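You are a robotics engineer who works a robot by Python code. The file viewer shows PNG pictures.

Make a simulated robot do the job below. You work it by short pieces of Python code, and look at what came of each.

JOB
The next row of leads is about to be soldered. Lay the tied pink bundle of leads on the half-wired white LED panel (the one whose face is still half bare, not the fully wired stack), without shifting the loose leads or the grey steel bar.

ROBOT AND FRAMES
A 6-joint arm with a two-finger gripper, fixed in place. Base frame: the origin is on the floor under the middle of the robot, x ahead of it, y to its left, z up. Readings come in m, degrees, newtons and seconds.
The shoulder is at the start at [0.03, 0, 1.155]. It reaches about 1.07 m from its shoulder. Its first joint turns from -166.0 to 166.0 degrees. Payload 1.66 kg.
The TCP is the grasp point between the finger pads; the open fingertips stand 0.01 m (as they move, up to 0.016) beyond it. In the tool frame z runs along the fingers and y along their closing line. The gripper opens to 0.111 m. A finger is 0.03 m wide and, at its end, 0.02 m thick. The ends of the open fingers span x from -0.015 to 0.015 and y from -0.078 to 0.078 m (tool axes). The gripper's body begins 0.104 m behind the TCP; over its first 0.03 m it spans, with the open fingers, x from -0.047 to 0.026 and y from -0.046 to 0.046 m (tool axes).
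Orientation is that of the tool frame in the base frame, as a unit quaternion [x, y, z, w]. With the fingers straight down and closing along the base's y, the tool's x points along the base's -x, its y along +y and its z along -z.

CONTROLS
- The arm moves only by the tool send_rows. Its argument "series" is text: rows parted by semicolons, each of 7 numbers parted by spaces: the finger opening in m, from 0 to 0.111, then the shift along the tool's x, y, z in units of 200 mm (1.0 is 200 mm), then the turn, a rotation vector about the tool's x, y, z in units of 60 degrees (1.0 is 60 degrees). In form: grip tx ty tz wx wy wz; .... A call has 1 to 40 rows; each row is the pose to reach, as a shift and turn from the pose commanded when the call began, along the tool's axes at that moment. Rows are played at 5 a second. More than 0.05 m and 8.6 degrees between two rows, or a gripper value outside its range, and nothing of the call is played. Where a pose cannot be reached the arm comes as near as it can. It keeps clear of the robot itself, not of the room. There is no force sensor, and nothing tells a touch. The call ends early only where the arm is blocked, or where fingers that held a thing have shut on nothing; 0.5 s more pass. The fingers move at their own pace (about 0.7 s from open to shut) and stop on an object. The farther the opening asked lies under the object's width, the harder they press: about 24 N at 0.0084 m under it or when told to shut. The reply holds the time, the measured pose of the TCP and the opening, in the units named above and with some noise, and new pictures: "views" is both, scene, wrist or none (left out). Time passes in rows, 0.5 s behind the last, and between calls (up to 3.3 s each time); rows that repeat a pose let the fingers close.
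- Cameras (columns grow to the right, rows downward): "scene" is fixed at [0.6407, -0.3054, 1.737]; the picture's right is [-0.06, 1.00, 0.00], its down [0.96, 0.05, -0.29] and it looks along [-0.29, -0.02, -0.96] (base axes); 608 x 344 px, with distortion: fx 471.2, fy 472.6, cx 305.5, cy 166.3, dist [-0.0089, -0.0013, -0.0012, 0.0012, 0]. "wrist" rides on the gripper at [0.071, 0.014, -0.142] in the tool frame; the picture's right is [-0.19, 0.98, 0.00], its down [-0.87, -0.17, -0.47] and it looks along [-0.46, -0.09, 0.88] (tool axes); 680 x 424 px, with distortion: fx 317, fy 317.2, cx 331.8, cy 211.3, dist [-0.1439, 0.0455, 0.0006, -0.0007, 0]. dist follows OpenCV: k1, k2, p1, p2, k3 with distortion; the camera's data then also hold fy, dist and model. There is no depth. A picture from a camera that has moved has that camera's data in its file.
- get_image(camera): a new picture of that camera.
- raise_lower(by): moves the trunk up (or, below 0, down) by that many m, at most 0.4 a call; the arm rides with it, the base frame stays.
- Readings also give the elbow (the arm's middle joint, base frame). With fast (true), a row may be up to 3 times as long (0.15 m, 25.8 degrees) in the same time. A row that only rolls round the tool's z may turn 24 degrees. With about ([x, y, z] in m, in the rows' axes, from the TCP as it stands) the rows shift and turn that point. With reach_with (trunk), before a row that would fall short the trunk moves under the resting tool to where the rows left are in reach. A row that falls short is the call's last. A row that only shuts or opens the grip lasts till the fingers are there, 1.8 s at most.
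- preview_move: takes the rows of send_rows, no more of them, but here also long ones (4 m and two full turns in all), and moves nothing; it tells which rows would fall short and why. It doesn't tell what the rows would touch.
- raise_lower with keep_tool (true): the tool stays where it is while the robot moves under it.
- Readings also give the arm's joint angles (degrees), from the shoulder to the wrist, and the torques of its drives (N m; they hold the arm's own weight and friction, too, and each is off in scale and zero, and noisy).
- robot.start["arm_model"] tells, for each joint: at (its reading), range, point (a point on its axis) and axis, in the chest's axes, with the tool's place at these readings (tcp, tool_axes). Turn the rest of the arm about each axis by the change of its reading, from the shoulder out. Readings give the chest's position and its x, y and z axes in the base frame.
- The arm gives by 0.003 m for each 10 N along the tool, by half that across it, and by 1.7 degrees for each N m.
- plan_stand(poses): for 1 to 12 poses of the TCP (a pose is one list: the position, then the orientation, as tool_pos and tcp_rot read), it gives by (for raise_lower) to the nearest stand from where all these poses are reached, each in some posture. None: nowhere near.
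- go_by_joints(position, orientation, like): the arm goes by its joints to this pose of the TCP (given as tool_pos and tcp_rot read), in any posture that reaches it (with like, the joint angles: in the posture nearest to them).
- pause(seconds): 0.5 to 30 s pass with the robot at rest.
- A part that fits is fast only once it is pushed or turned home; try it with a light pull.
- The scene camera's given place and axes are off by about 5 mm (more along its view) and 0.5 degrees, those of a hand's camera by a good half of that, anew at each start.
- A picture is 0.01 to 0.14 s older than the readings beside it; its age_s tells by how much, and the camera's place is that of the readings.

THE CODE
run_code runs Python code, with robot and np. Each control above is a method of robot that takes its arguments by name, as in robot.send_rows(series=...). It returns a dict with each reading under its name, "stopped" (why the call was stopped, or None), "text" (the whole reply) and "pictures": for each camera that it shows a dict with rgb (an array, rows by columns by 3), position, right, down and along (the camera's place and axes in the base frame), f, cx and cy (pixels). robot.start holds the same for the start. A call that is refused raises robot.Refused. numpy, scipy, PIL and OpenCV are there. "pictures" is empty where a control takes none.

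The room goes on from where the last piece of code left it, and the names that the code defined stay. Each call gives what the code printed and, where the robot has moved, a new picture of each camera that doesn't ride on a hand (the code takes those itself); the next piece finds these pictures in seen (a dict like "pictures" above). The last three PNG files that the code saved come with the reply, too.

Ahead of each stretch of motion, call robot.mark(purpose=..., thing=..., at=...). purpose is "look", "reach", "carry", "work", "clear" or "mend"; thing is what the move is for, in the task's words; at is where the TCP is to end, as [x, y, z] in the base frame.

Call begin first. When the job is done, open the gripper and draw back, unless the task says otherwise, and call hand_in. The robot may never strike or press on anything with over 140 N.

Request:
begin()

```text
The code runs in /workdir/runs/start0.
t: 0.0
tool_pos: [0.3367, -0.0949, 1.027]
tcp_rot: [0.0, 1.0, 0.0, -0.001]
grip_width: 0.1107
joint angles: [17.1, -2.4, 0.0, 136.8, 0.0, 90.0, -17.1]
joint torques: [-0.32, -8.46, 0.08, -7.12, -0.01, -0.05, -0.01]
elbow: [0.0153, 0.0065, 1.528]
trunk travel left (down, up): [-0.153, 0.437]
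chest position: [0.0005, 0.0001, 1.1554]
chest axes: [[1.0, 0.0, 0.0], [0.0, 1.0, 0.0], [0.0, 0.0, 1.0]]
at 0 s; pictures: scene
```

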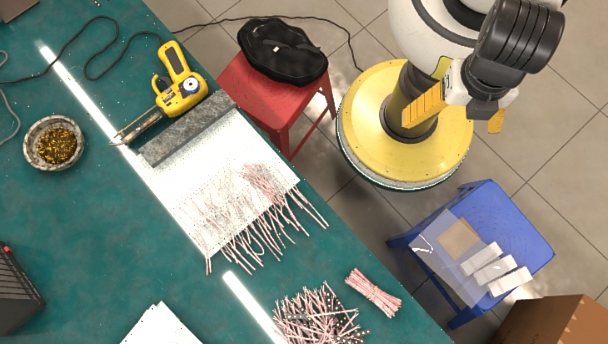

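```python
from PIL import Image
import cv2, json
print({k:v for k,v in robot.start.items() if k not in('pictures','text')})
r=robot.get_image(camera='scene'); s=r['pictures']['scene']
print({k:v for k,v in s.items() if k!='rgb'})
Image.fromarray(s['rgb']).resize((1824,1032),Image.LANCZOS).save('s0.png')
r=robot.get_image(camera='wrist'); w=r['pictures']['wrist']
print({k:v for k,v in w.items() if k!='rgb'})
Image.fromarray(w['rgb']).resize((1360,848),Image.LANCZOS).save('w0.png')
S0=s;W0=w
```

```text
{'stopped': None, 't': 0.0, 'tool_pos': [0.3367, -0.0949, 1.027], 'tcp_rot': [0.0, 1.0, 0.0, -0.001], 'grip_width': 0.1107, 'joint angles': [17.1, -2.4, 0.0, 136.8, 0.0, 90.0, -17.1], 'joint torques': [-0.32, -8.46, 0.08, -7.12, -0.01, -0.05, -0.01], 'elbow': [0.0153, 0.0065, 1.528], 'trunk travel left (down, up)': [-0.153, 0.437], 'chest position': [0.0005, 0.0001, 1.1554], 'chest axes': [[1.0, 0.0, 0.0], [0.0, 1.0, 0.0], [0.0, 0.0, 1.0]], 'arm_model': {'at': [17.11, -2.37, 0.0, 136.8, 0.0, 90.0, -17.11], 'range': [[-164.0, 164.0], [-52.0, 84.0], [0.0, 0.0], [28.0, 167.0], [-164.0, 164.0], [-115.0, 115.0], [-172.0, 172.0]], 'point': [[0.03, 0.0, -0.1675], [0.03, 0.0, 0.0], [0.0256, 0.0014, 0.1122], [0.0152, 0.0045, 0.3741], [0.2413, -0.065, 0.1222], [0.3369, -0.0945, 0.1221], [0.3369, -0.0945, 0.0571]], 'axis': [[0.0, 0.0, -1.0], [0.0, 0.0, 0.0], [0.0, 0.0, 0.0], [0.0, 0.0, 0.0], [0.9558, -0.2941, 0.0], [0.2941, 0.9558, -0.0001], [0.0, -0.0001, -1.0]], 'slides': [False, False, False, False, False, False, False], 'tcp': [0.3369, -0.0945, -0.1277], 'tool_axes': [[-1.0, 0.0, 0.0], [-0.0001, 1.0, -0.0001], [0.0, -0.0001, -1.0]]}}
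{'position': array([ 0.6407, -0.3054,  1.737 ]), 'right': array([-0.0561,  0.9984,  0.    ]), 'down': array([ 0.9555,  0.0537, -0.29  ]), 'along': array([-0.2895, -0.0163, -0.957 ]), 'f': 471.2, 'cx': 305.5, 'cy': 166.3, 'fy': 472.6, 'dist': array([-0.0089, -0.0013, -0.0012,  0.0012,  0.    ]), 'model': 'radial', 'age_s': 0.034}
{'position': array([ 0.2662, -0.0799,  1.1696]), 'right': array([ 1.888e-01,  9.820e-01, -1.000e-04]), 'down': array([ 0.8656, -0.1663,  0.4723]), 'along': array([ 0.4637, -0.0893, -0.8814]), 'f': 317.0, 'cx': 331.8, 'cy': 211.3, 'fy': 317.2, 'dist': array([-0.1439,  0.0455,  0.0006, -0.0007,  0.    ]), 'model': 'radial', 'age_s': 0.032}
at 0 s; pictures: s0.png, w0.png
```

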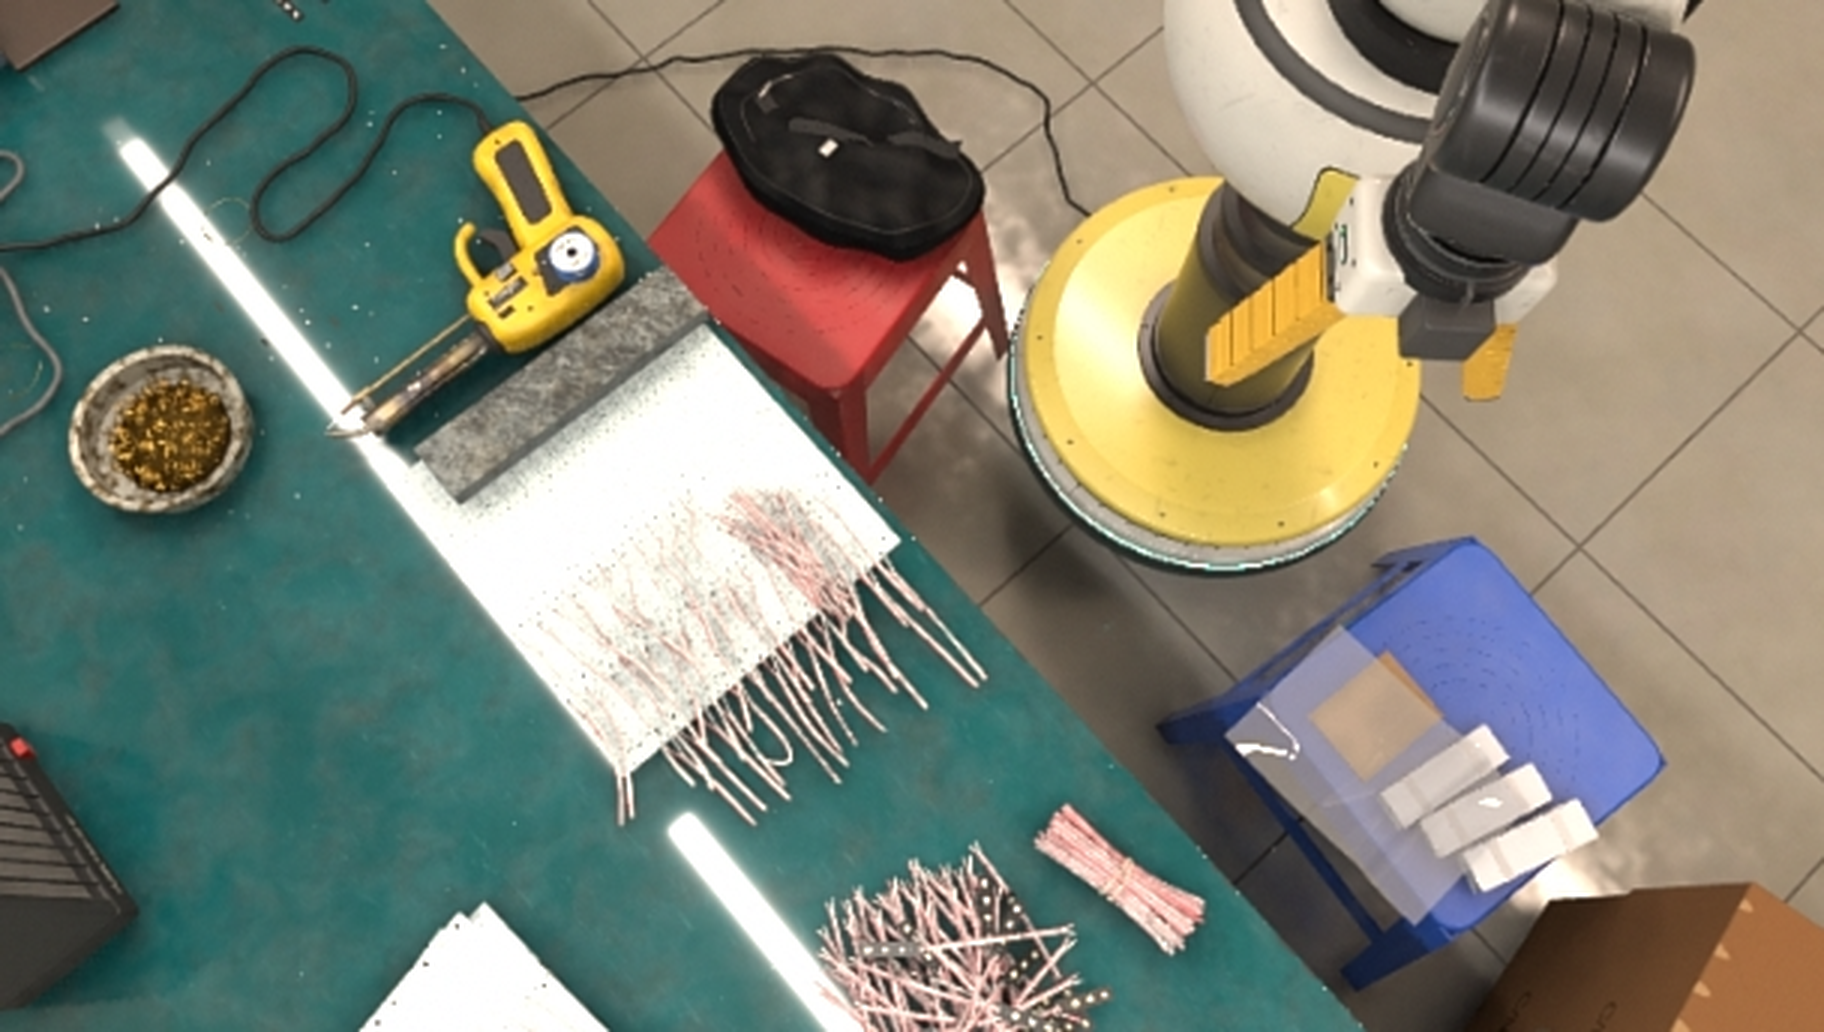

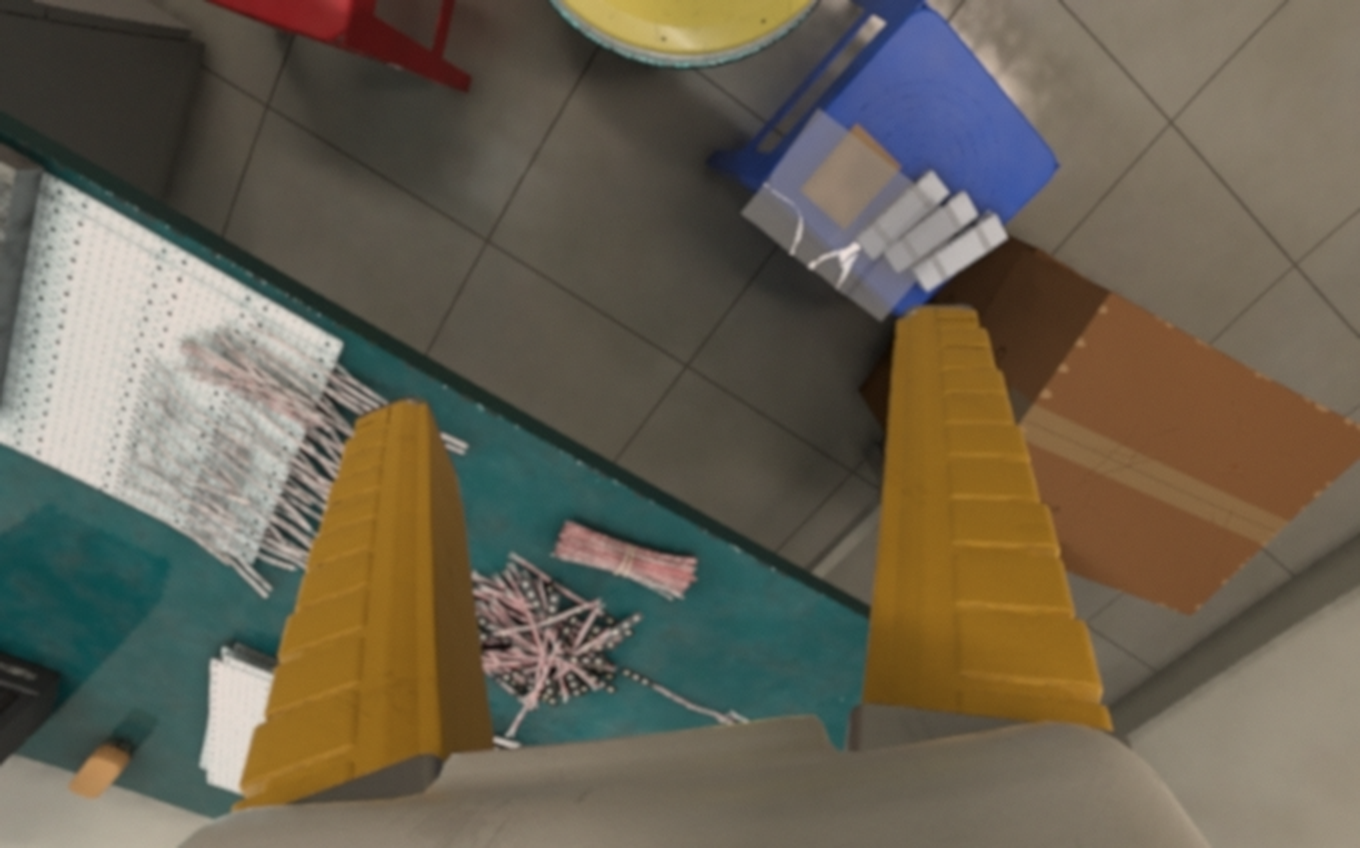

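```python
def ray(c,u,v):
    K=np.array([[c['f'],0,c['cx']],[0,c['fy'],c['cy']],[0,0,1.]])
    p=cv2.undistortPointsIter(np.array([[[u,v]]],float),K,np.array(c['dist'],float),None,None,(3,100,1e-9))[0,0]
    d=p[0]*np.array(c['right'])+p[1]*np.array(c['down'])+np.array(c['along'])
    return np.array(c['position'],float),d/np.linalg.norm(d)
def tri(obs):
    A=np.zeros((3,3));b=np.zeros(3);rs=[]
    for c,u,v in obs:
        o,d=ray(c,u,v);M=np.eye(3)-np.outer(d,d);A+=M;b+=M@o;rs.append((o,M))
    p=np.linalg.solve(A,b)
    return p,[round(float(np.linalg.norm(M@(p-o))),4) for o,M in rs]
def onz(c,u,v,z):
    o,d=ray(c,u,v);return o+d*(z-o[2])/d[2]
def proj(c,P):
    P=np.atleast_2d(np.array(P,float))-c['position']
    Q=np.stack([P@c['right'],P@c['down'],P@c['along']],1)
    K=np.array([[c['f'],0,c['cx']],[0,c['fy'],c['cy']],[0,0,1.]])
    return cv2.projectPoints(Q,np.zeros(3),np.zeros(3),K,np.array(c['dist'],float))[0][:,0]
def crop(c,x0,y0,x1,y1,k,name):
    im=Image.fromarray(c['rgb'][y0:y1,x0:x1]).resize(((x1-x0)*k,(y1-y0)*k),Image.BICUBIC);im.save(name)
np.set_printoptions(precision=4,suppress=True)
s3=lambda u,v:(S0,(u+.5)/3-.5,(v+.5)/3-.5)
w2=lambda u,v:(W0,(u+.5)/2-.5,(v+.5)/2-.5)
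for n,a,b in [('tie',(1121,877),(627,560)),('panel corner near right',(899,542),(343,343)),('panel corner far',(622,773),(250,567)),('lead end',(982,682),(465,448)),('lead end2',(625,822),(268,594)),('bund c1',(1066,805),(568,521)),('bund c2',(1173,952),(680,598))]:
    print(n,*tri([s3(*a),w2(*b)]))
crop(S0,320,250,420,330,12,'a.png');crop(W0,260,240,360,320,12,'b.png');crop(S0,120,70,340,290,5,'c.png')
```

```text
tie [ 0.5996 -0.1736  0.7652] [0.0016, 0.0016]
panel corner near right [ 0.3761 -0.3341  0.758 ] [0.0008, 0.0008]
panel corner far [ 0.5519 -0.5112  0.764 ] [0.0011, 0.0011]
lead end [ 0.4738 -0.2713  0.7626] [0.0017, 0.0017]
lead end2 [ 0.5831 -0.5061  0.7669] [0.0006, 0.0006]
bund c1 [ 0.5541 -0.2115  0.7625] [0.0021, 0.0021]
bund c2 [ 0.6458 -0.1386  0.7688] [0.0005, 0.0005]
at 0 s; pictures: a.png, b.png, c.png
```

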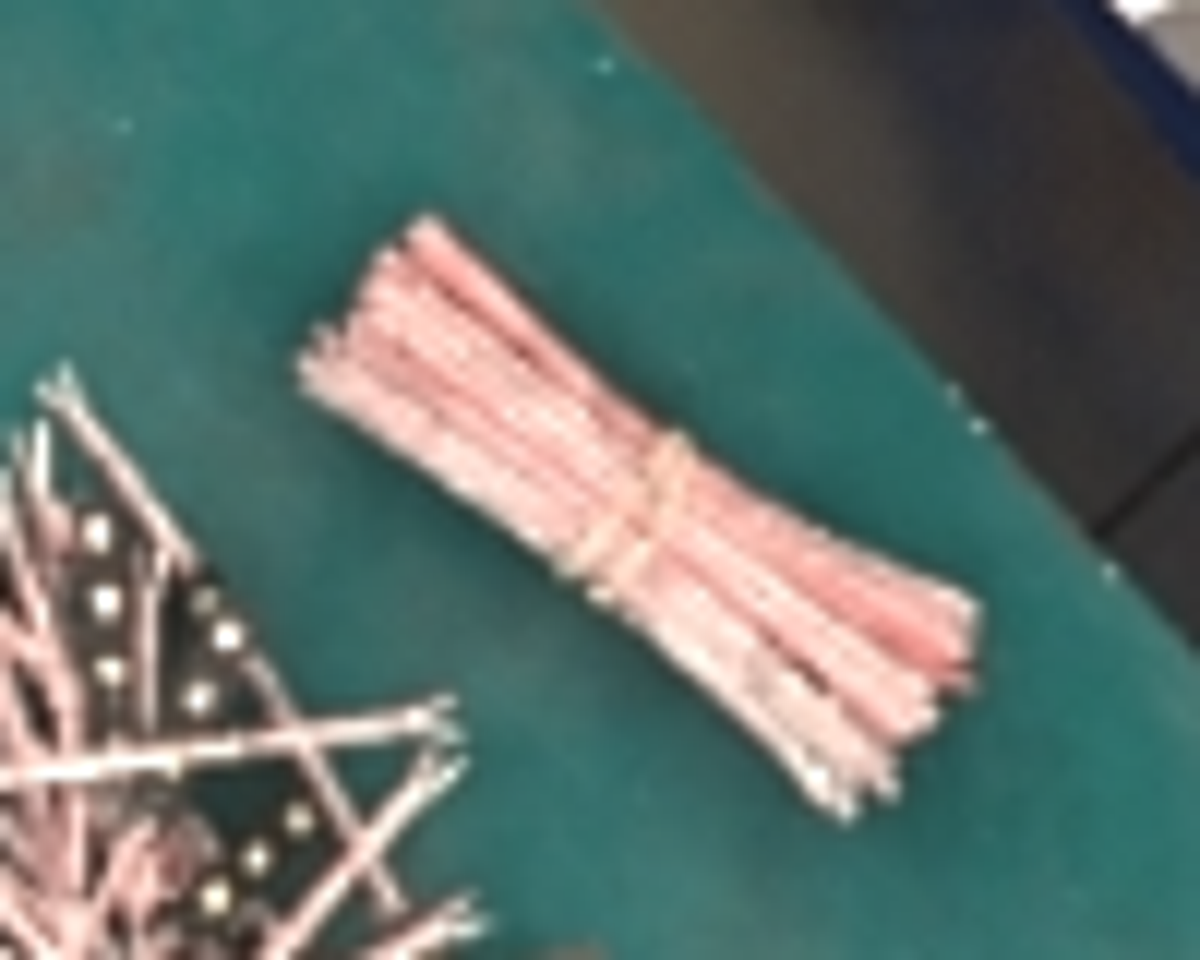

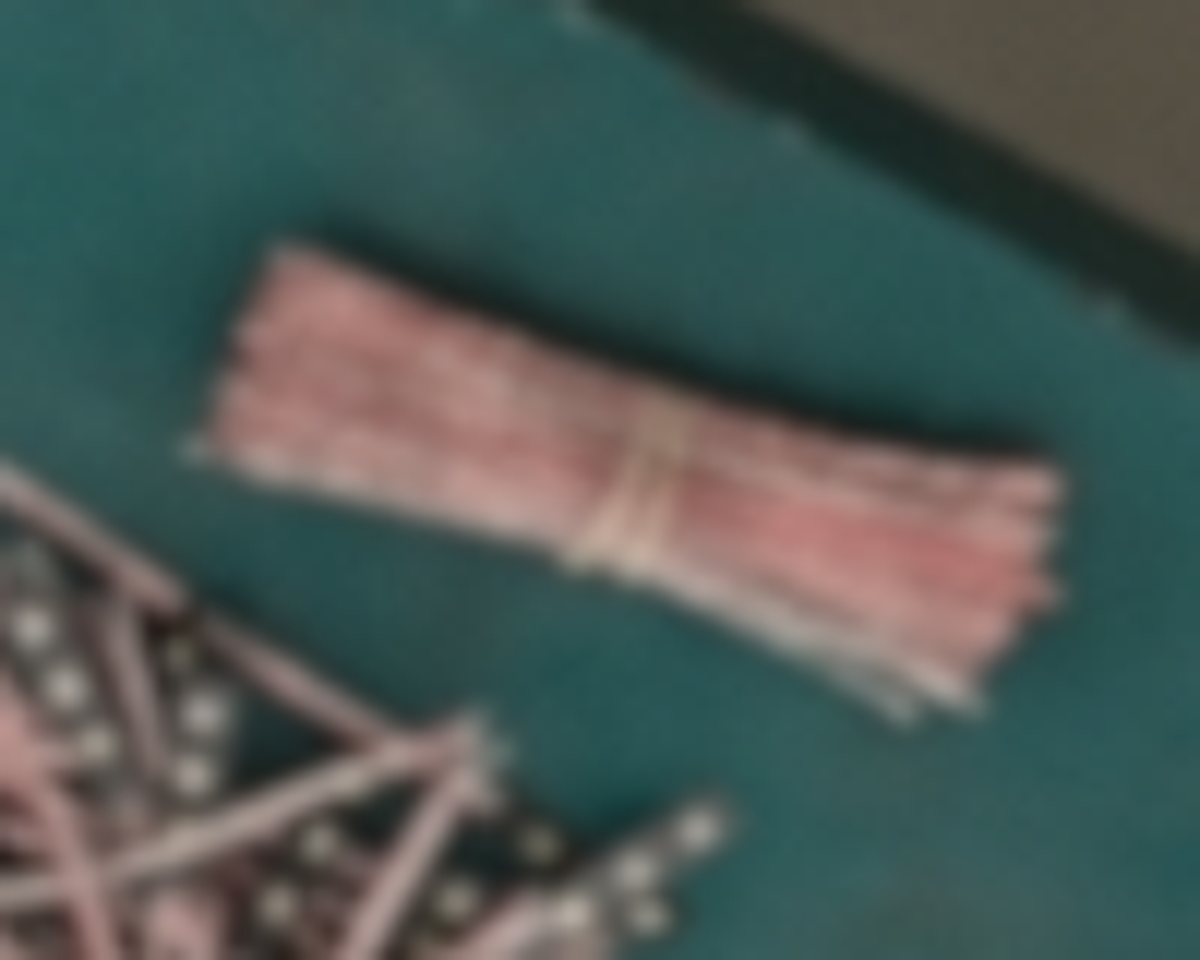

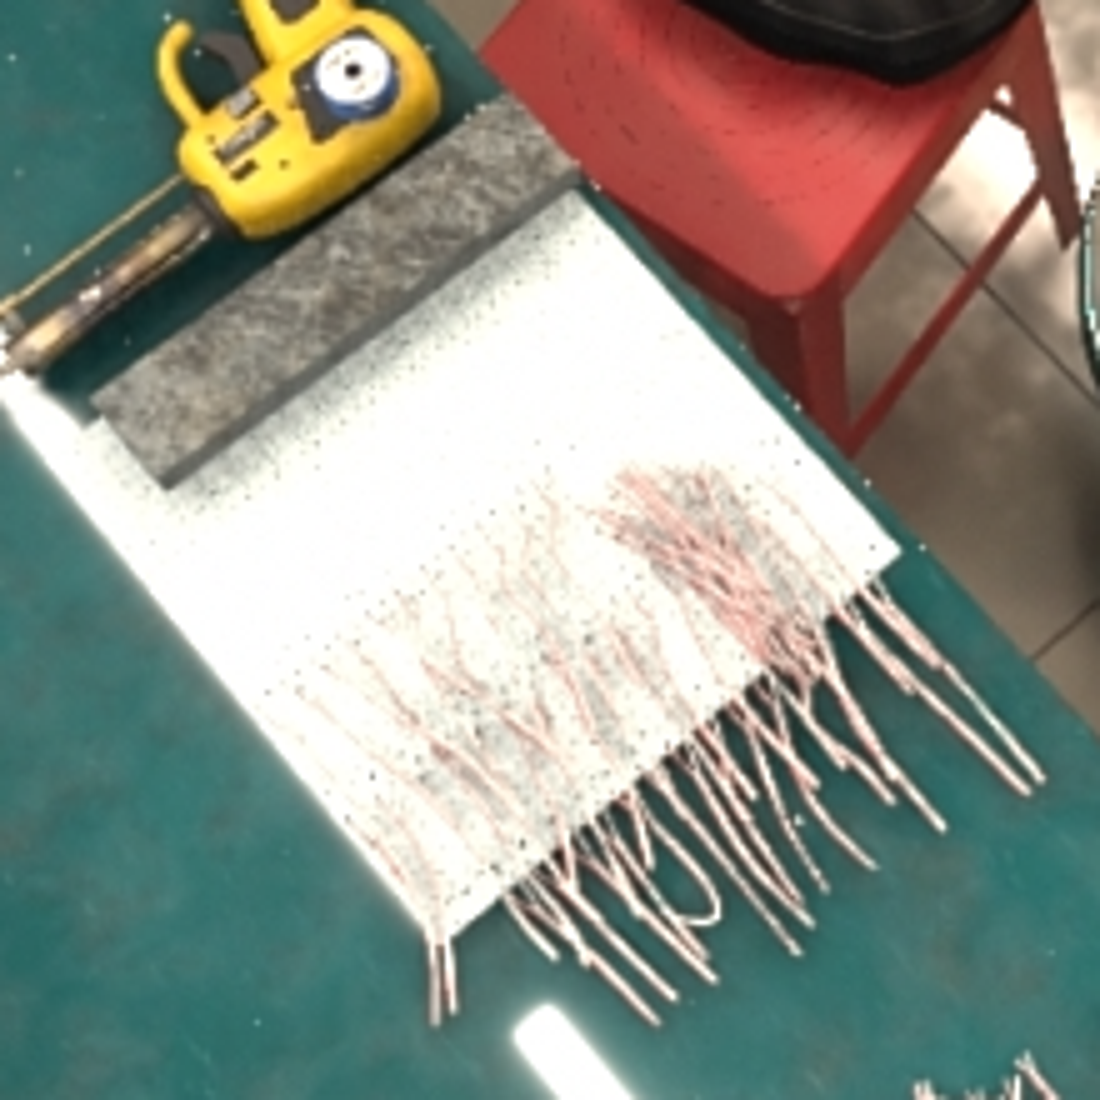

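```python
sa=lambda u,v:(S0,320+(u+.5)/12-.5,250+(v+.5)/12-.5)
wb=lambda u,v:(W0,260+(u+.5)/12-.5,240+(v+.5)/12-.5)
for n,a,b in [('speck',(979,425),(790,130)),('speck2',(1110,572),(1112,303)),('led',(227,635),(205,713)),('led',(200,697),(191,774)),('led',(96,532),(33,627)),('led',(106,601),(66,688)),('tie',(630,520),(630,500)),('leadend',(440,718),(475,730))]:
    print(n,*tri([sa(*a),wb(*b)]))
def ortho(c,x0,x1,y0,y1,z,ppm,name,grid=0.05,pts=[]):
    xs=np.arange(x0,x1,1/ppm);ys=np.arange(y0,y1,1/ppm)
    X,Y=np.meshgrid(xs,ys,indexing='ij')
    P=np.stack([X.ravel(),Y.ravel(),np.full(X.size,z)],1)
    uv=proj(c,P).reshape(X.shape+(2,)).astype(np.float32)
    im=cv2.remap(c['rgb'],uv[...,0],uv[...,1],cv2.INTER_CUBIC).copy()
    for x in np.arange(np.ceil(x0/grid)*grid,x1,grid):
        v=int((x-x0)*ppm);cv2.line(im,(0,v),(im.shape[1],v),(0,120,255),1);cv2.putText(im,'%.2f'%x,(2,v-2),0,.45,(255,0,0),1)
    for y in np.arange(np.ceil(y0/grid)*grid,y1,grid):
        u=int((y-y0)*ppm);cv2.line(im,(u,0),(u,im.shape[0]),(0,120,255),1);cv2.putText(im,'%.2f'%y,(u+2,12),0,.45,(255,0,0),1)
    for poly in pts:
        q=np.array([[(p[1]-y0)*ppm,(p[0]-x0)*ppm] for p in poly]).round().astype(np.int32)
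        cv2.polylines(im,[q],True,(255,0,255),1)
    Image.fromarray(im).save(name)
ortho(S0,0.15,0.75,-0.7,-0.05,0.76,1800,'o1.png')
ortho(W0,0.15,0.75,-0.7,-0.05,0.76,1800,'o2.png')
```

```text
speck [ 0.5736 -0.1303  0.7385] [0.0202, 0.0202]
speck2 [ 0.6021 -0.0997  0.743 ] [0.0097, 0.0097]
led [ 0.6237 -0.2427  0.7726] [0.0014, 0.0014]
led [ 0.6335 -0.2471  0.7741] [0.0017, 0.0017]
led [ 0.6084 -0.2645  0.7672] [0.0014, 0.0014]
led [ 0.6193 -0.2626  0.7686] [0.0015, 0.0015]
tie [ 0.6015 -0.1762  0.7661] [0.0015, 0.0015]
leadend [ 0.635  -0.2068  0.7707] [0.0008, 0.0008]
at 0 s; pictures: o1.png, o2.png
```

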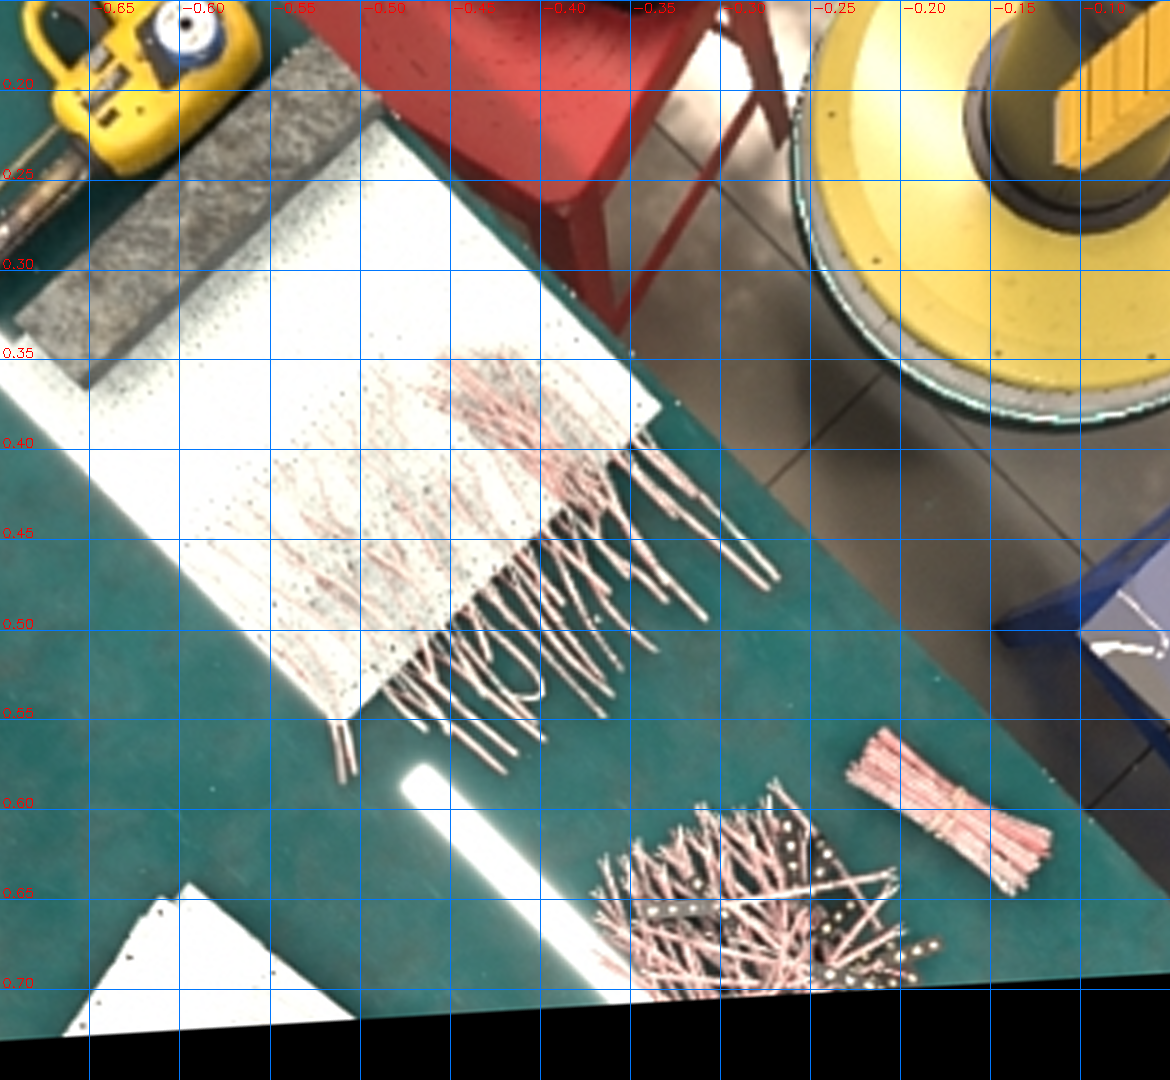

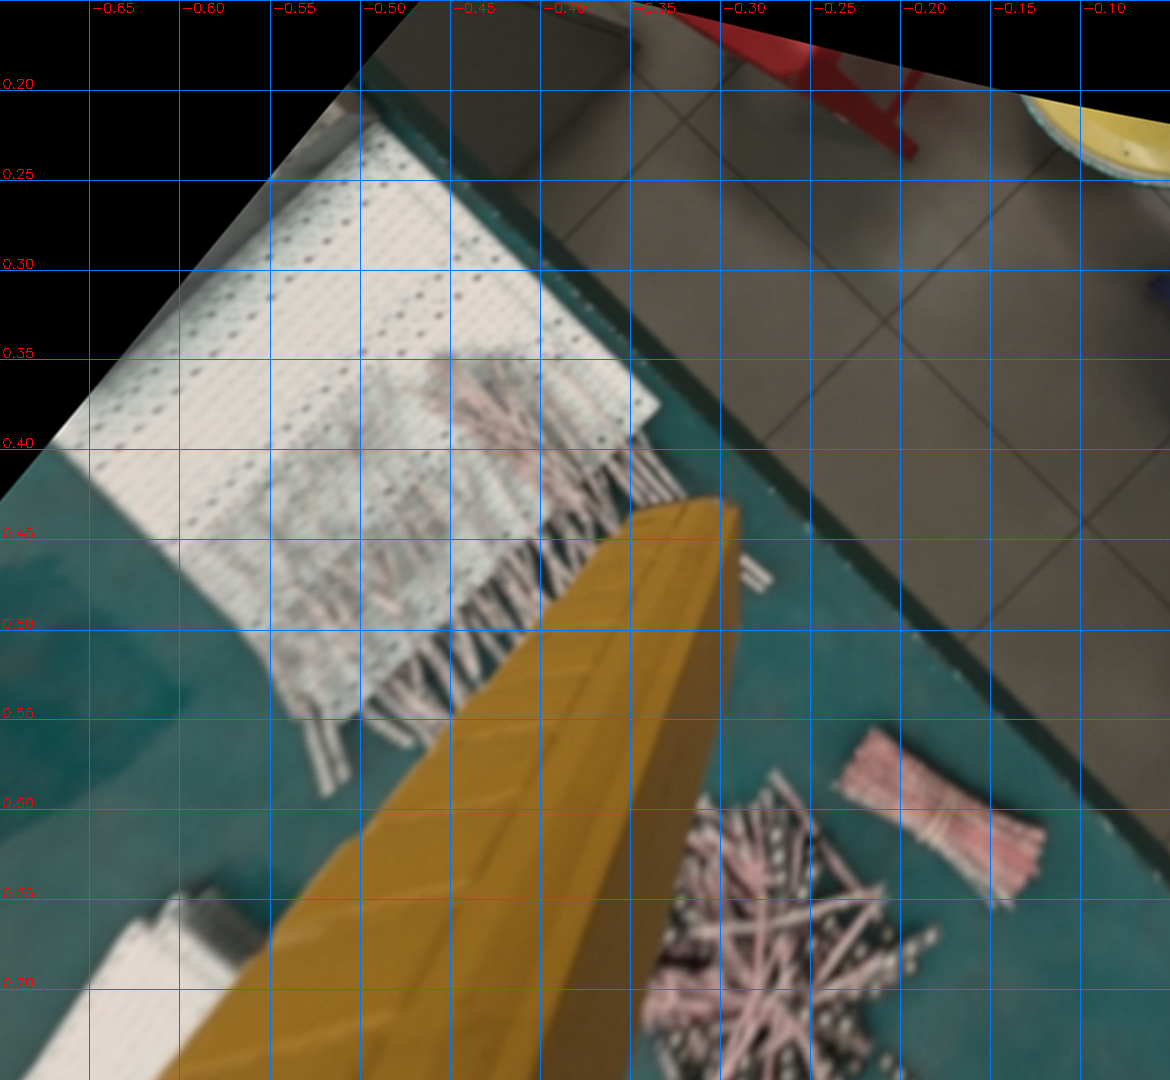

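```python
from scipy.spatial.transform import Rotation as Rot
R0=Rot.from_quat([0,1,0,0])
def Ry(yaw): return Rot.from_euler('z',yaw,degrees=True)*R0
cmd={'p':np.array([0.3369,-0.0945,1.0275]),'R':R0,'g':0.111}
def rows(poses):
    out=[]
    for g,p,R in poses:
        t=cmd['R'].inv().apply(np.array(p)-cmd['p'])/0.2
        w=np.degrees((cmd['R'].inv()*R).as_rotvec())/60
        out.append(' '.join('%.5f'%v for v in [g,*t,*w]))
    return '; '.join(out)
def play(poses,views='both'):
    r=robot.send_rows(series=rows(poses),views=views)
    g,p,R=poses[-1];cmd.update(p=np.array(p,float),R=R,g=g)
    print(r['text']);return r
def steps(poses):
    P=[cmd['p']]+[np.array(p) for g,p,R in poses];Rs=[cmd['R']]+[R for g,p,R in poses]
    return np.linalg.norm(np.diff(P,axis=0),axis=1),np.array([np.degrees((a.inv()*b).magnitude()) for a,b in zip(Rs,Rs[1:])])
ease=lambda t:0.5-0.5*np.cos(np.pi*t)
def bez(ps,s):
    ps=[np.array(p,float) for p in ps]
    while len(ps)>1: ps=[a+(b-a)*s for a,b in zip(ps,ps[1:])]
    return ps[0]
H=np.array([0.600,-0.172,0.84])
N=12;poses=[]
for i in range(1,N+1):
    s=ease(i/N)
    poses.append((0.111+(0.046-0.111)*s,bez([cmd['p'],[0.58,-0.166,0.98],H],s),Ry(56.3*s)))
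print(steps(poses))
pv=robot.preview_move(series=rows(poses));print(pv['text'])
print(robot.plan_stand(poses=[[0.601,-0.174,0.765,*Ry(56.3).as_quat()],[0.336,-0.54,0.77,*Ry(-47.5).as_quat()]])['text'])
```

```text
(array([0.0087, 0.0249, 0.0375, 0.045 , 0.0474, 0.0455, 0.0408, 0.035 ,
       0.0288, 0.0219, 0.0139, 0.0048]), array([0.9592, 2.8122, 4.4736, 5.8301, 6.7892, 7.2858, 7.2858, 6.7892,
       5.8301, 4.4736, 2.8122, 0.9592]))
every row is in reach
by: 0.0
at 0 s; pictures: scene
```

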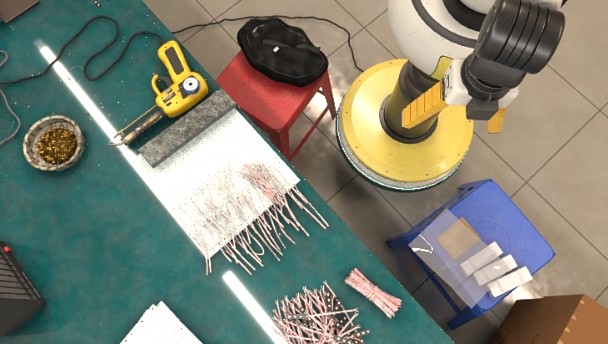

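```python
robot.mark(purpose='reach',thing='tied pink bundle of leads',at=[0.601,-0.174,0.768])
r=play(poses);W1=r['pictures']['wrist'];S1=r['pictures']['scene']
Image.fromarray(W1['rgb']).resize((1700,1060),Image.LANCZOS).save('w1.png')
ortho(W1,0.5,0.72,-0.3,-0.05,0.76,4000,'o1.png',grid=0.02)
```

```text
t: 3.1
tool_pos: [0.5986, -0.1718, 0.8392]
tcp_rot: [-0.472, 0.882, 0.002, -0.003]
grip_width: 0.0459
joint angles: [16.8, 54.0, 0.0, 145.9, 0.0, 90.3, -73.0]
joint torques: [-0.55, -26.07, 0.27, -6.26, -0.04, -0.06, -0.02]
elbow: [0.3173, -0.0892, 1.3741]
joints allow a turn about the tool's z of: [240.0, -100.0]
trunk travel left (down, up): [-0.153, 0.437]
chest position: [0.0006, 0.0001, 1.1554]
chest axes: [[1.0, 0.0, -0.0001], [0.0, 1.0, 0.0], [0.0001, 0.0, 1.0]]
at 3 s; pictures: scene, w1.png, o1.png
```

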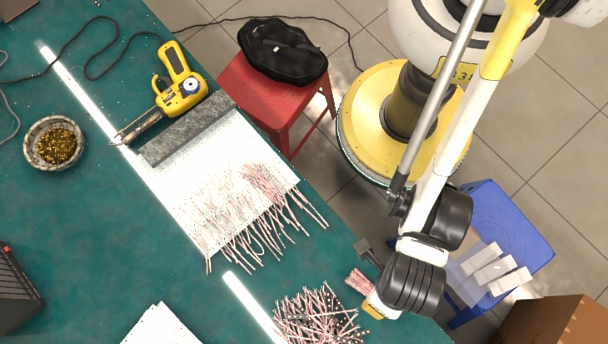

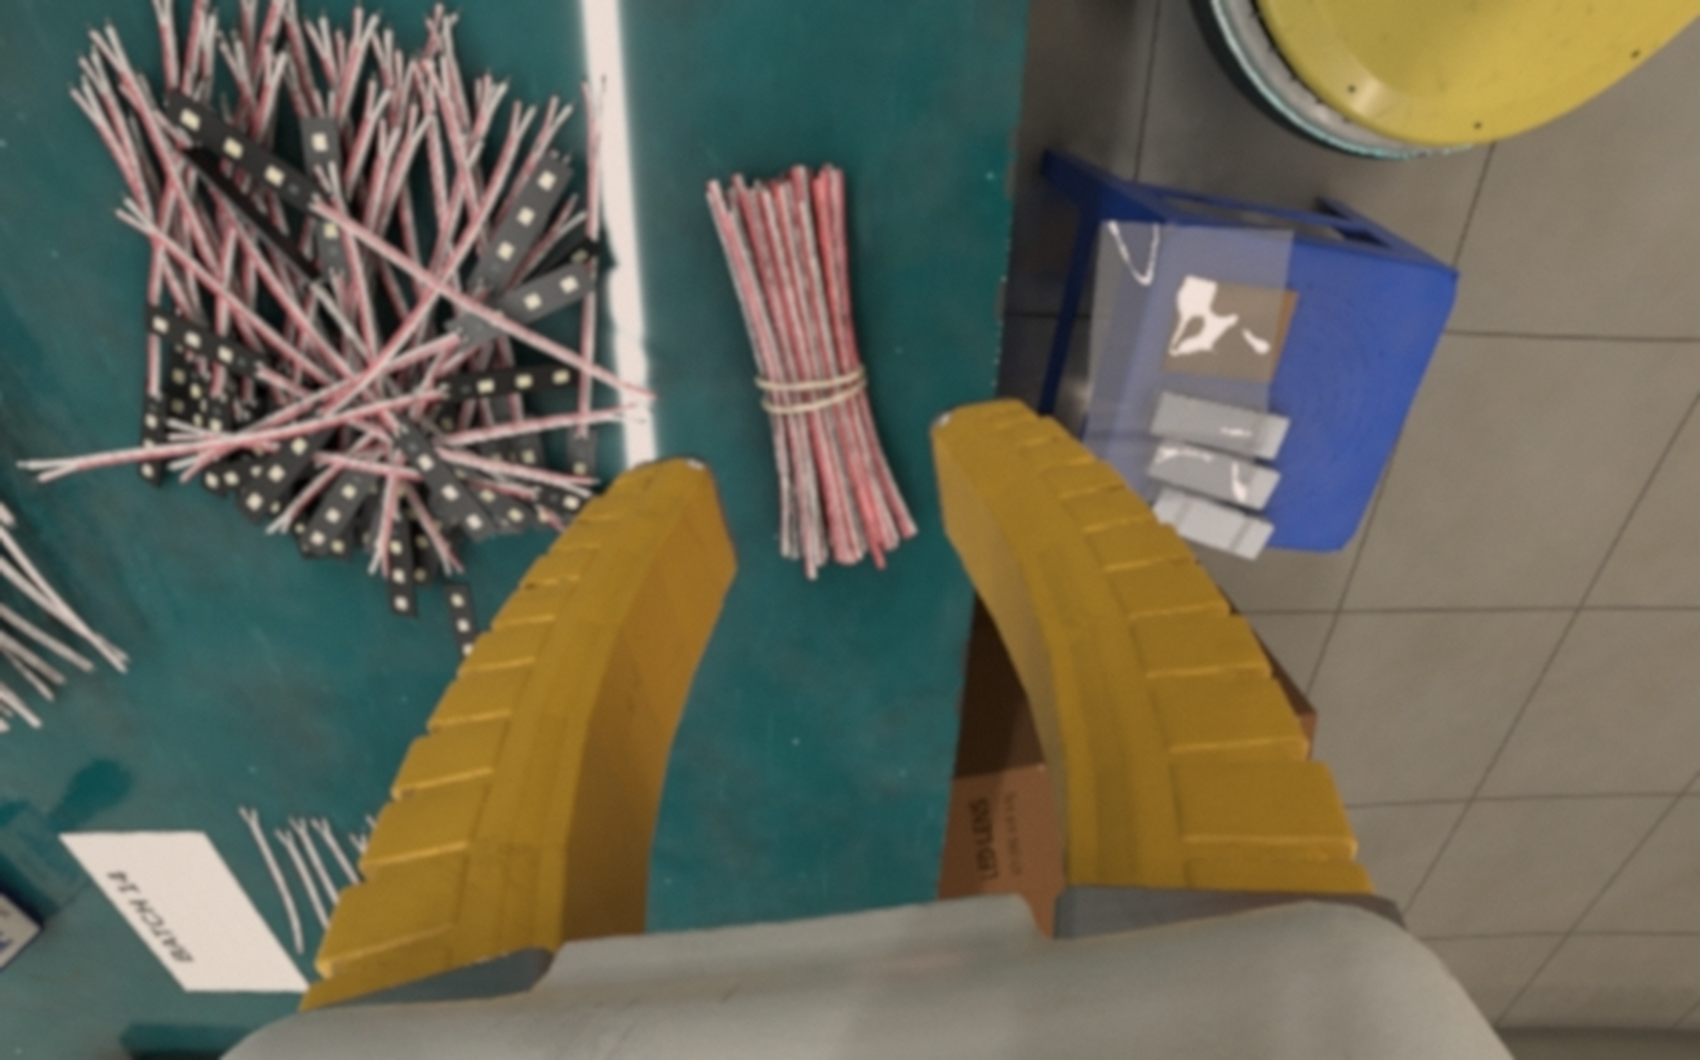

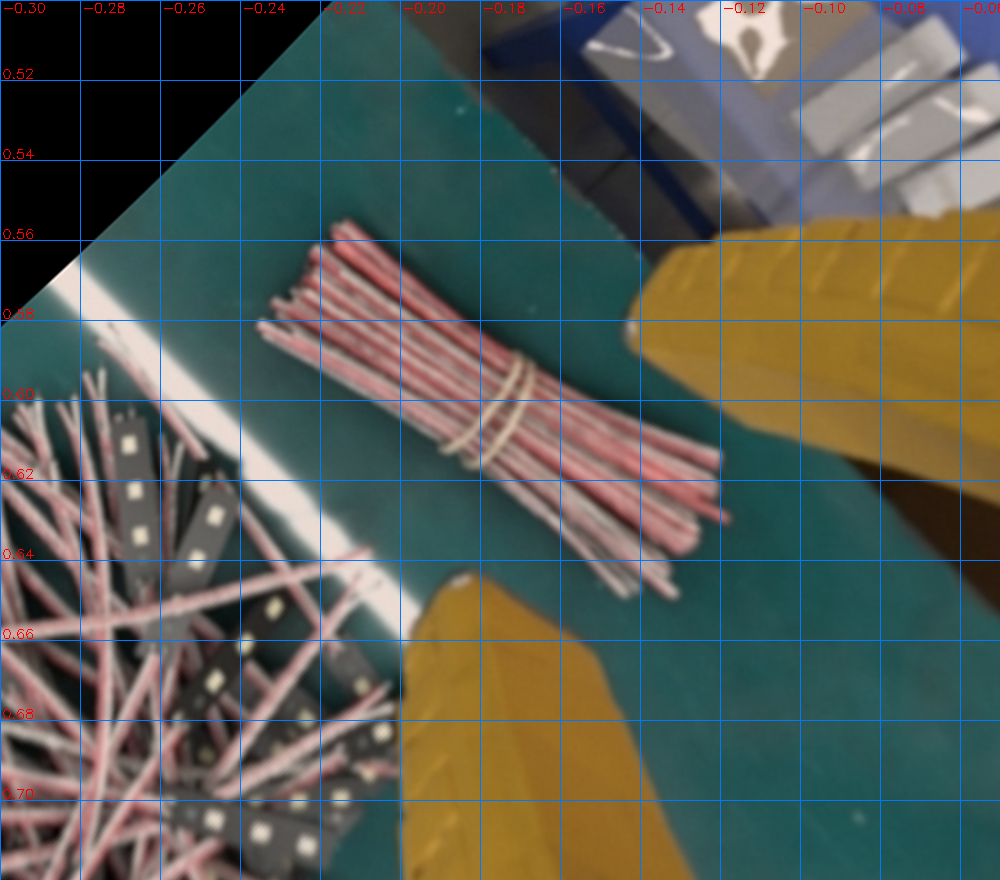

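```python
r=robot.get_image(camera='wrist');W1b=r['pictures']['wrist'];print(r['text'])
print(W1['position'],W1b['position'],W1['along'],W1b['along'])
w1=lambda u,v:(W1,(u+.5)/2.5-.5,(v+.5)/2.5-.5)
pts=[('led',(227,635),(205,713),(570,285)),('led',(200,697),(191,774),(533,301)),('led',(96,532),(33,627),(547,179)),('led',(106,601),(66,688),(526,215)),('led',(110,670),(95,742),(506,250)),('led low',(299,819),(540,845),(562,377)),('led',(257,858),(455,898),(524,381)),('ledlow2',(205,599),(180,650),(582,256)),('leadend',(450,718),(485,730),(652,395)),('tie top',(630,520),(630,500),(812,394))]
for n,a,b,c in pts:
    print(n,*tri([sa(*a),wb(*b),w1(*c)]),'| S-W1',tri([sa(*a),w1(*c)])[0],'| W0-W1',tri([wb(*b),w1(*c)])[0])
print('speck',tri([sa(604,65),w1(962,176)]))
crop(W1,230,50,410,250,6,'a.png')
for z in (0.75,):
    ortho(W1,0.5,0.72,-0.3,-0.05,z,4000,'o1.png',grid=0.02)
    ortho(W0,0.5,0.72,-0.3,-0.05,z,4000,'o2.png',grid=0.02)
```

```text
taken
[ 0.5495 -0.2244  0.9818] [ 0.5495 -0.2244  0.9818] [ 0.3276  0.3367 -0.8828] [ 0.3276  0.3367 -0.8828]
led [ 0.6239 -0.2433  0.7726] [0.0019, 0.001, 0.0012] | S-W1 [ 0.6238 -0.2429  0.7756] | W0-W1 [ 0.6251 -0.2448  0.7703]
led [ 0.6337 -0.2478  0.7742] [0.0022, 0.0012, 0.0013] | S-W1 [ 0.6337 -0.2473  0.7766] | W0-W1 [ 0.6348 -0.2494  0.7719]
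led [ 0.6085 -0.2651  0.7674] [0.0019, 0.001, 0.0012] | S-W1 [ 0.6084 -0.2646  0.7714] | W0-W1 [ 0.6093 -0.2667  0.7652]
led [ 0.6193 -0.2633  0.7688] [0.0021, 0.001, 0.0014] | S-W1 [ 0.6192 -0.2628  0.7719] | W0-W1 [ 0.62   -0.2649  0.7668]
led [ 0.6302 -0.2621  0.7688] [0.002, 0.0011, 0.0011] | S-W1 [ 0.6301 -0.2616  0.7711] | W0-W1 [ 0.631  -0.2637  0.7668]
led low [ 0.6555 -0.2214  0.7638] [0.0073, 0.018, 0.0108] | S-W1 [ 0.6522 -0.2294  0.7602] | W0-W1 [ 0.6598 -0.2187  0.76  ]
led [ 0.661  -0.2306  0.7689] [0.0049, 0.0135, 0.0086] | S-W1 [ 0.6585 -0.2366  0.7657] | W0-W1 [ 0.664  -0.2289  0.7662]
ledlow2 [ 0.6182 -0.2465  0.7651] [0.0018, 0.001, 0.0011] | S-W1 [ 0.6182 -0.2462  0.7681] | W0-W1 [ 0.6192 -0.2479  0.763 ]
leadend [ 0.6348 -0.2065  0.7699] [0.0023, 0.0007, 0.0028] | S-W1 [ 0.6351 -0.2064  0.7666] | W0-W1 [ 0.6349 -0.2077  0.7692]
tie top [ 0.602  -0.1763  0.7659] [0.0015, 0.0015, 0.0007] | S-W1 [ 0.6024 -0.1757  0.7662] | W0-W1 [ 0.6022 -0.1771  0.7653]
speck (array([ 0.5291, -0.1834,  0.7504]), [0.0059, 0.0059])
at 3 s; pictures: a.png, o1.png, o2.png
```

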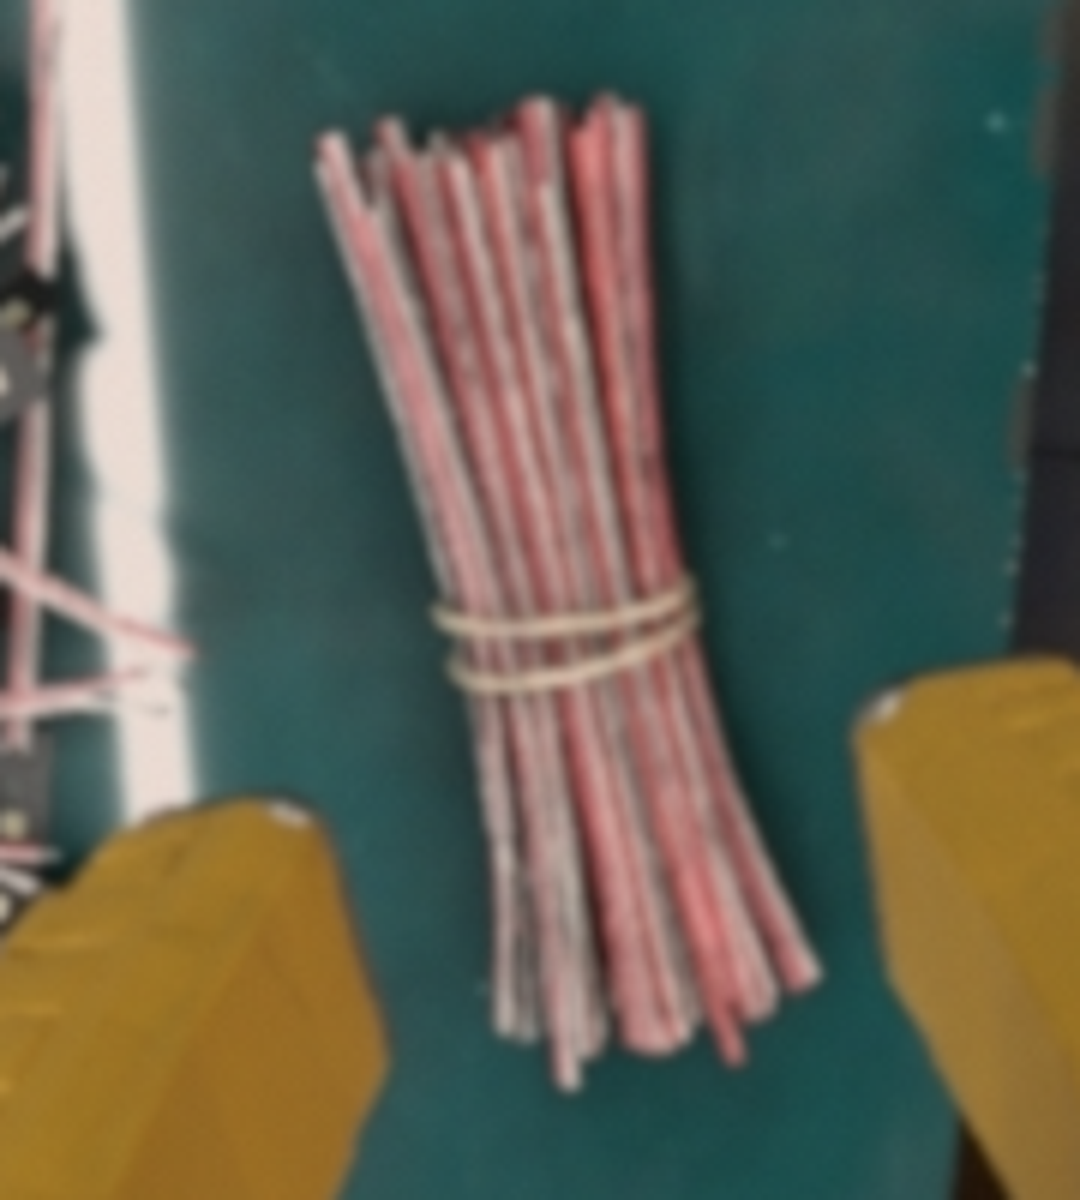

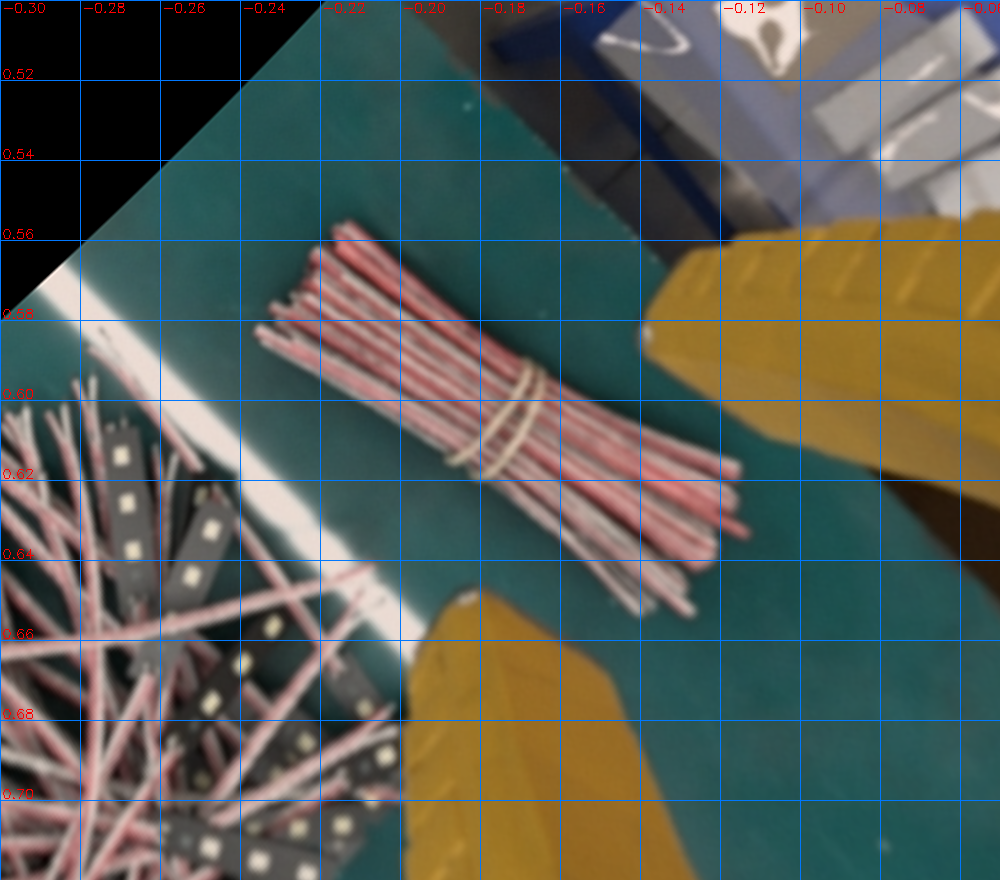

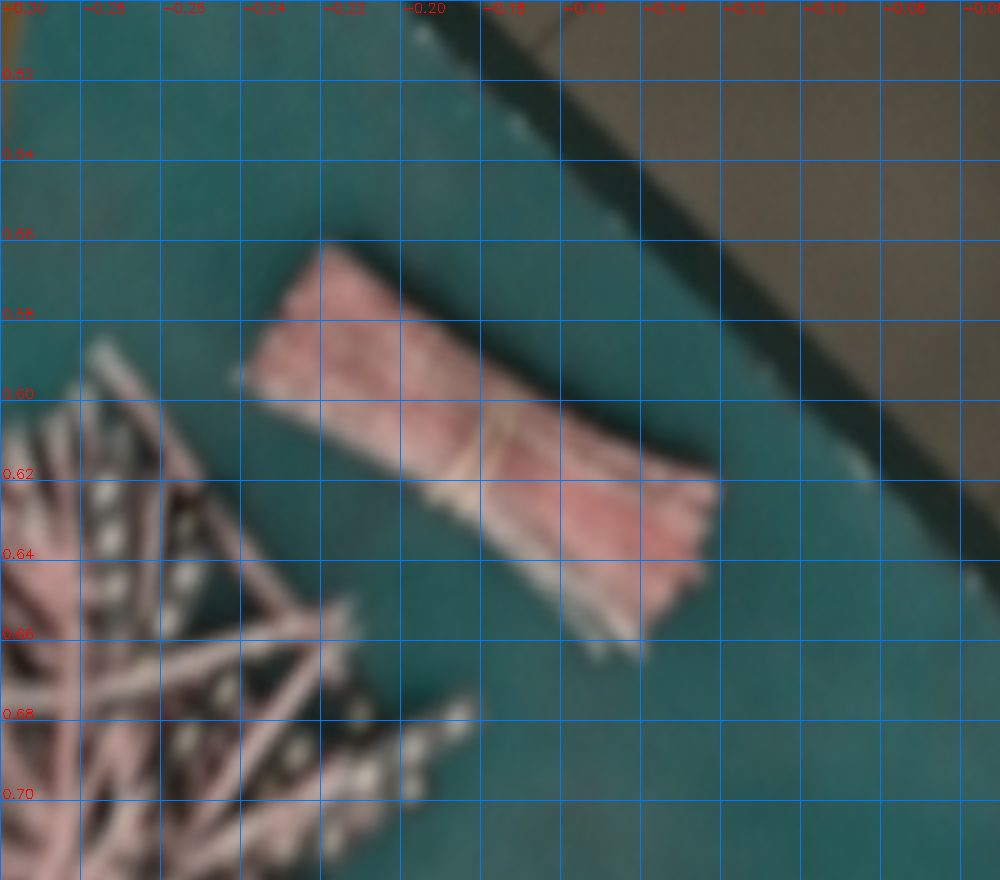

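```python
Rm=Rot.from_quat([-0.472, 0.882, 0.002, -0.003]);pm=np.array([0.5986,-0.1718,0.8392])
def tool_hit(c,u,v,ax,val):
    o,d=ray(c,u,v);o=Rm.inv().apply(o-pm);d=Rm.inv().apply(d);return o+d*(val-o[ax])/d[ax]
for uv in [(712,470),(680,458),(632,468),(600,497),(545,550),(490,625),(410,745),(932,430),(955,407),(1015,400),(1055,420),(1110,465),(1230,605)]:
    print(uv,tool_hit(*w1(*uv),0,0.015),tool_hit(*w1(*uv),0,0.011))
for uv in [(737,570),(945,530)]:
    print(uv,tool_hit(*w1(*uv),0,-0.015),tool_hit(*w1(*uv),0,-0.011),tool_hit(*w1(*uv),2,0.015))
ca=lambda u,v:(W1,230+(u+.5)/6-.5,50+(v+.5)/6-.5)
ax=np.array([np.cos(np.radians(56.3)),np.sin(np.radians(56.3)),0]);nn=np.array([ax[1],-ax[0],0]);C=np.array([0.6025,-0.1775,0.76])
for n,uv,z in [('L0',(318,160),.76),('R0',(643,105),.76),('L1',(425,520),.76),('R1',(667,470),.76),('Lt',(436,615),.76),('Rt',(697,590),.76),('L2',(478,760),.76),('R2',(722,720),.76),('L3',(498,1030),.76),('R3',(822,975),.76),('lead',(192,655),.769),('lead2',(168,710),.769)]:
    p=onz(*ca(*uv),z)-C;print(n,round(p@ax,4),round(p@nn,4))
```

```text
(712, 470) [ 0.015  -0.0217 -0.003 ] [ 0.011  -0.0242  0.0069]
(680, 458) [ 0.015  -0.0299  0.0067] [ 0.011  -0.0329  0.0172]
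(632, 468) [ 0.015  -0.0402  0.0062] [ 0.011  -0.0439  0.0167]
(600, 497) [ 0.015  -0.0439 -0.0059] [ 0.011  -0.0479  0.0037]
(545, 550) [ 0.015  -0.0491 -0.0248] [ 0.011  -0.0534 -0.0165]
(490, 625) [ 0.015  -0.0507 -0.047 ] [ 0.011  -0.0552 -0.0403]
(410, 745) [ 0.015  -0.0516 -0.0726] [ 0.011  -0.0561 -0.0677]
(932, 430) [ 0.015  0.021 -0.003] [0.011  0.0215 0.0068]
(955, 407) [0.015  0.0267 0.0068] [0.011  0.0277 0.0173]
(1015, 400) [0.015  0.0384 0.0048] [0.011  0.0402 0.0153]
(1055, 420) [ 0.015   0.0429 -0.0085] [0.011  0.0451 0.001 ]
(1110, 465) [ 0.015   0.0462 -0.0301] [ 0.011   0.0486 -0.0222]
(1230, 605) [ 0.015   0.0478 -0.0701] [ 0.011   0.0503 -0.065 ]
(737, 570) [-0.015  -0.0258  0.0098] [-0.011  -0.024   0.0028] [-0.018  -0.0271  0.015 ]
(945, 530) [-0.015   0.0215  0.0118] [-0.011   0.0211  0.0047] [-0.0168  0.0217  0.015 ]
L0 -0.058 0.0158
R0 -0.0565 -0.0203
L1 -0.0159 0.0137
R1 -0.0162 -0.0155
Lt -0.0042 0.0151
Rt -0.0012 -0.0164
L2 0.0151 0.0143
R2 0.0158 -0.0165
L3 0.0535 0.0204
R3 0.0537 -0.0235
lead -0.0079 0.043
lead2 -0.0019 0.0478
at 3 s; pictures: none, as the robot has not moved
```

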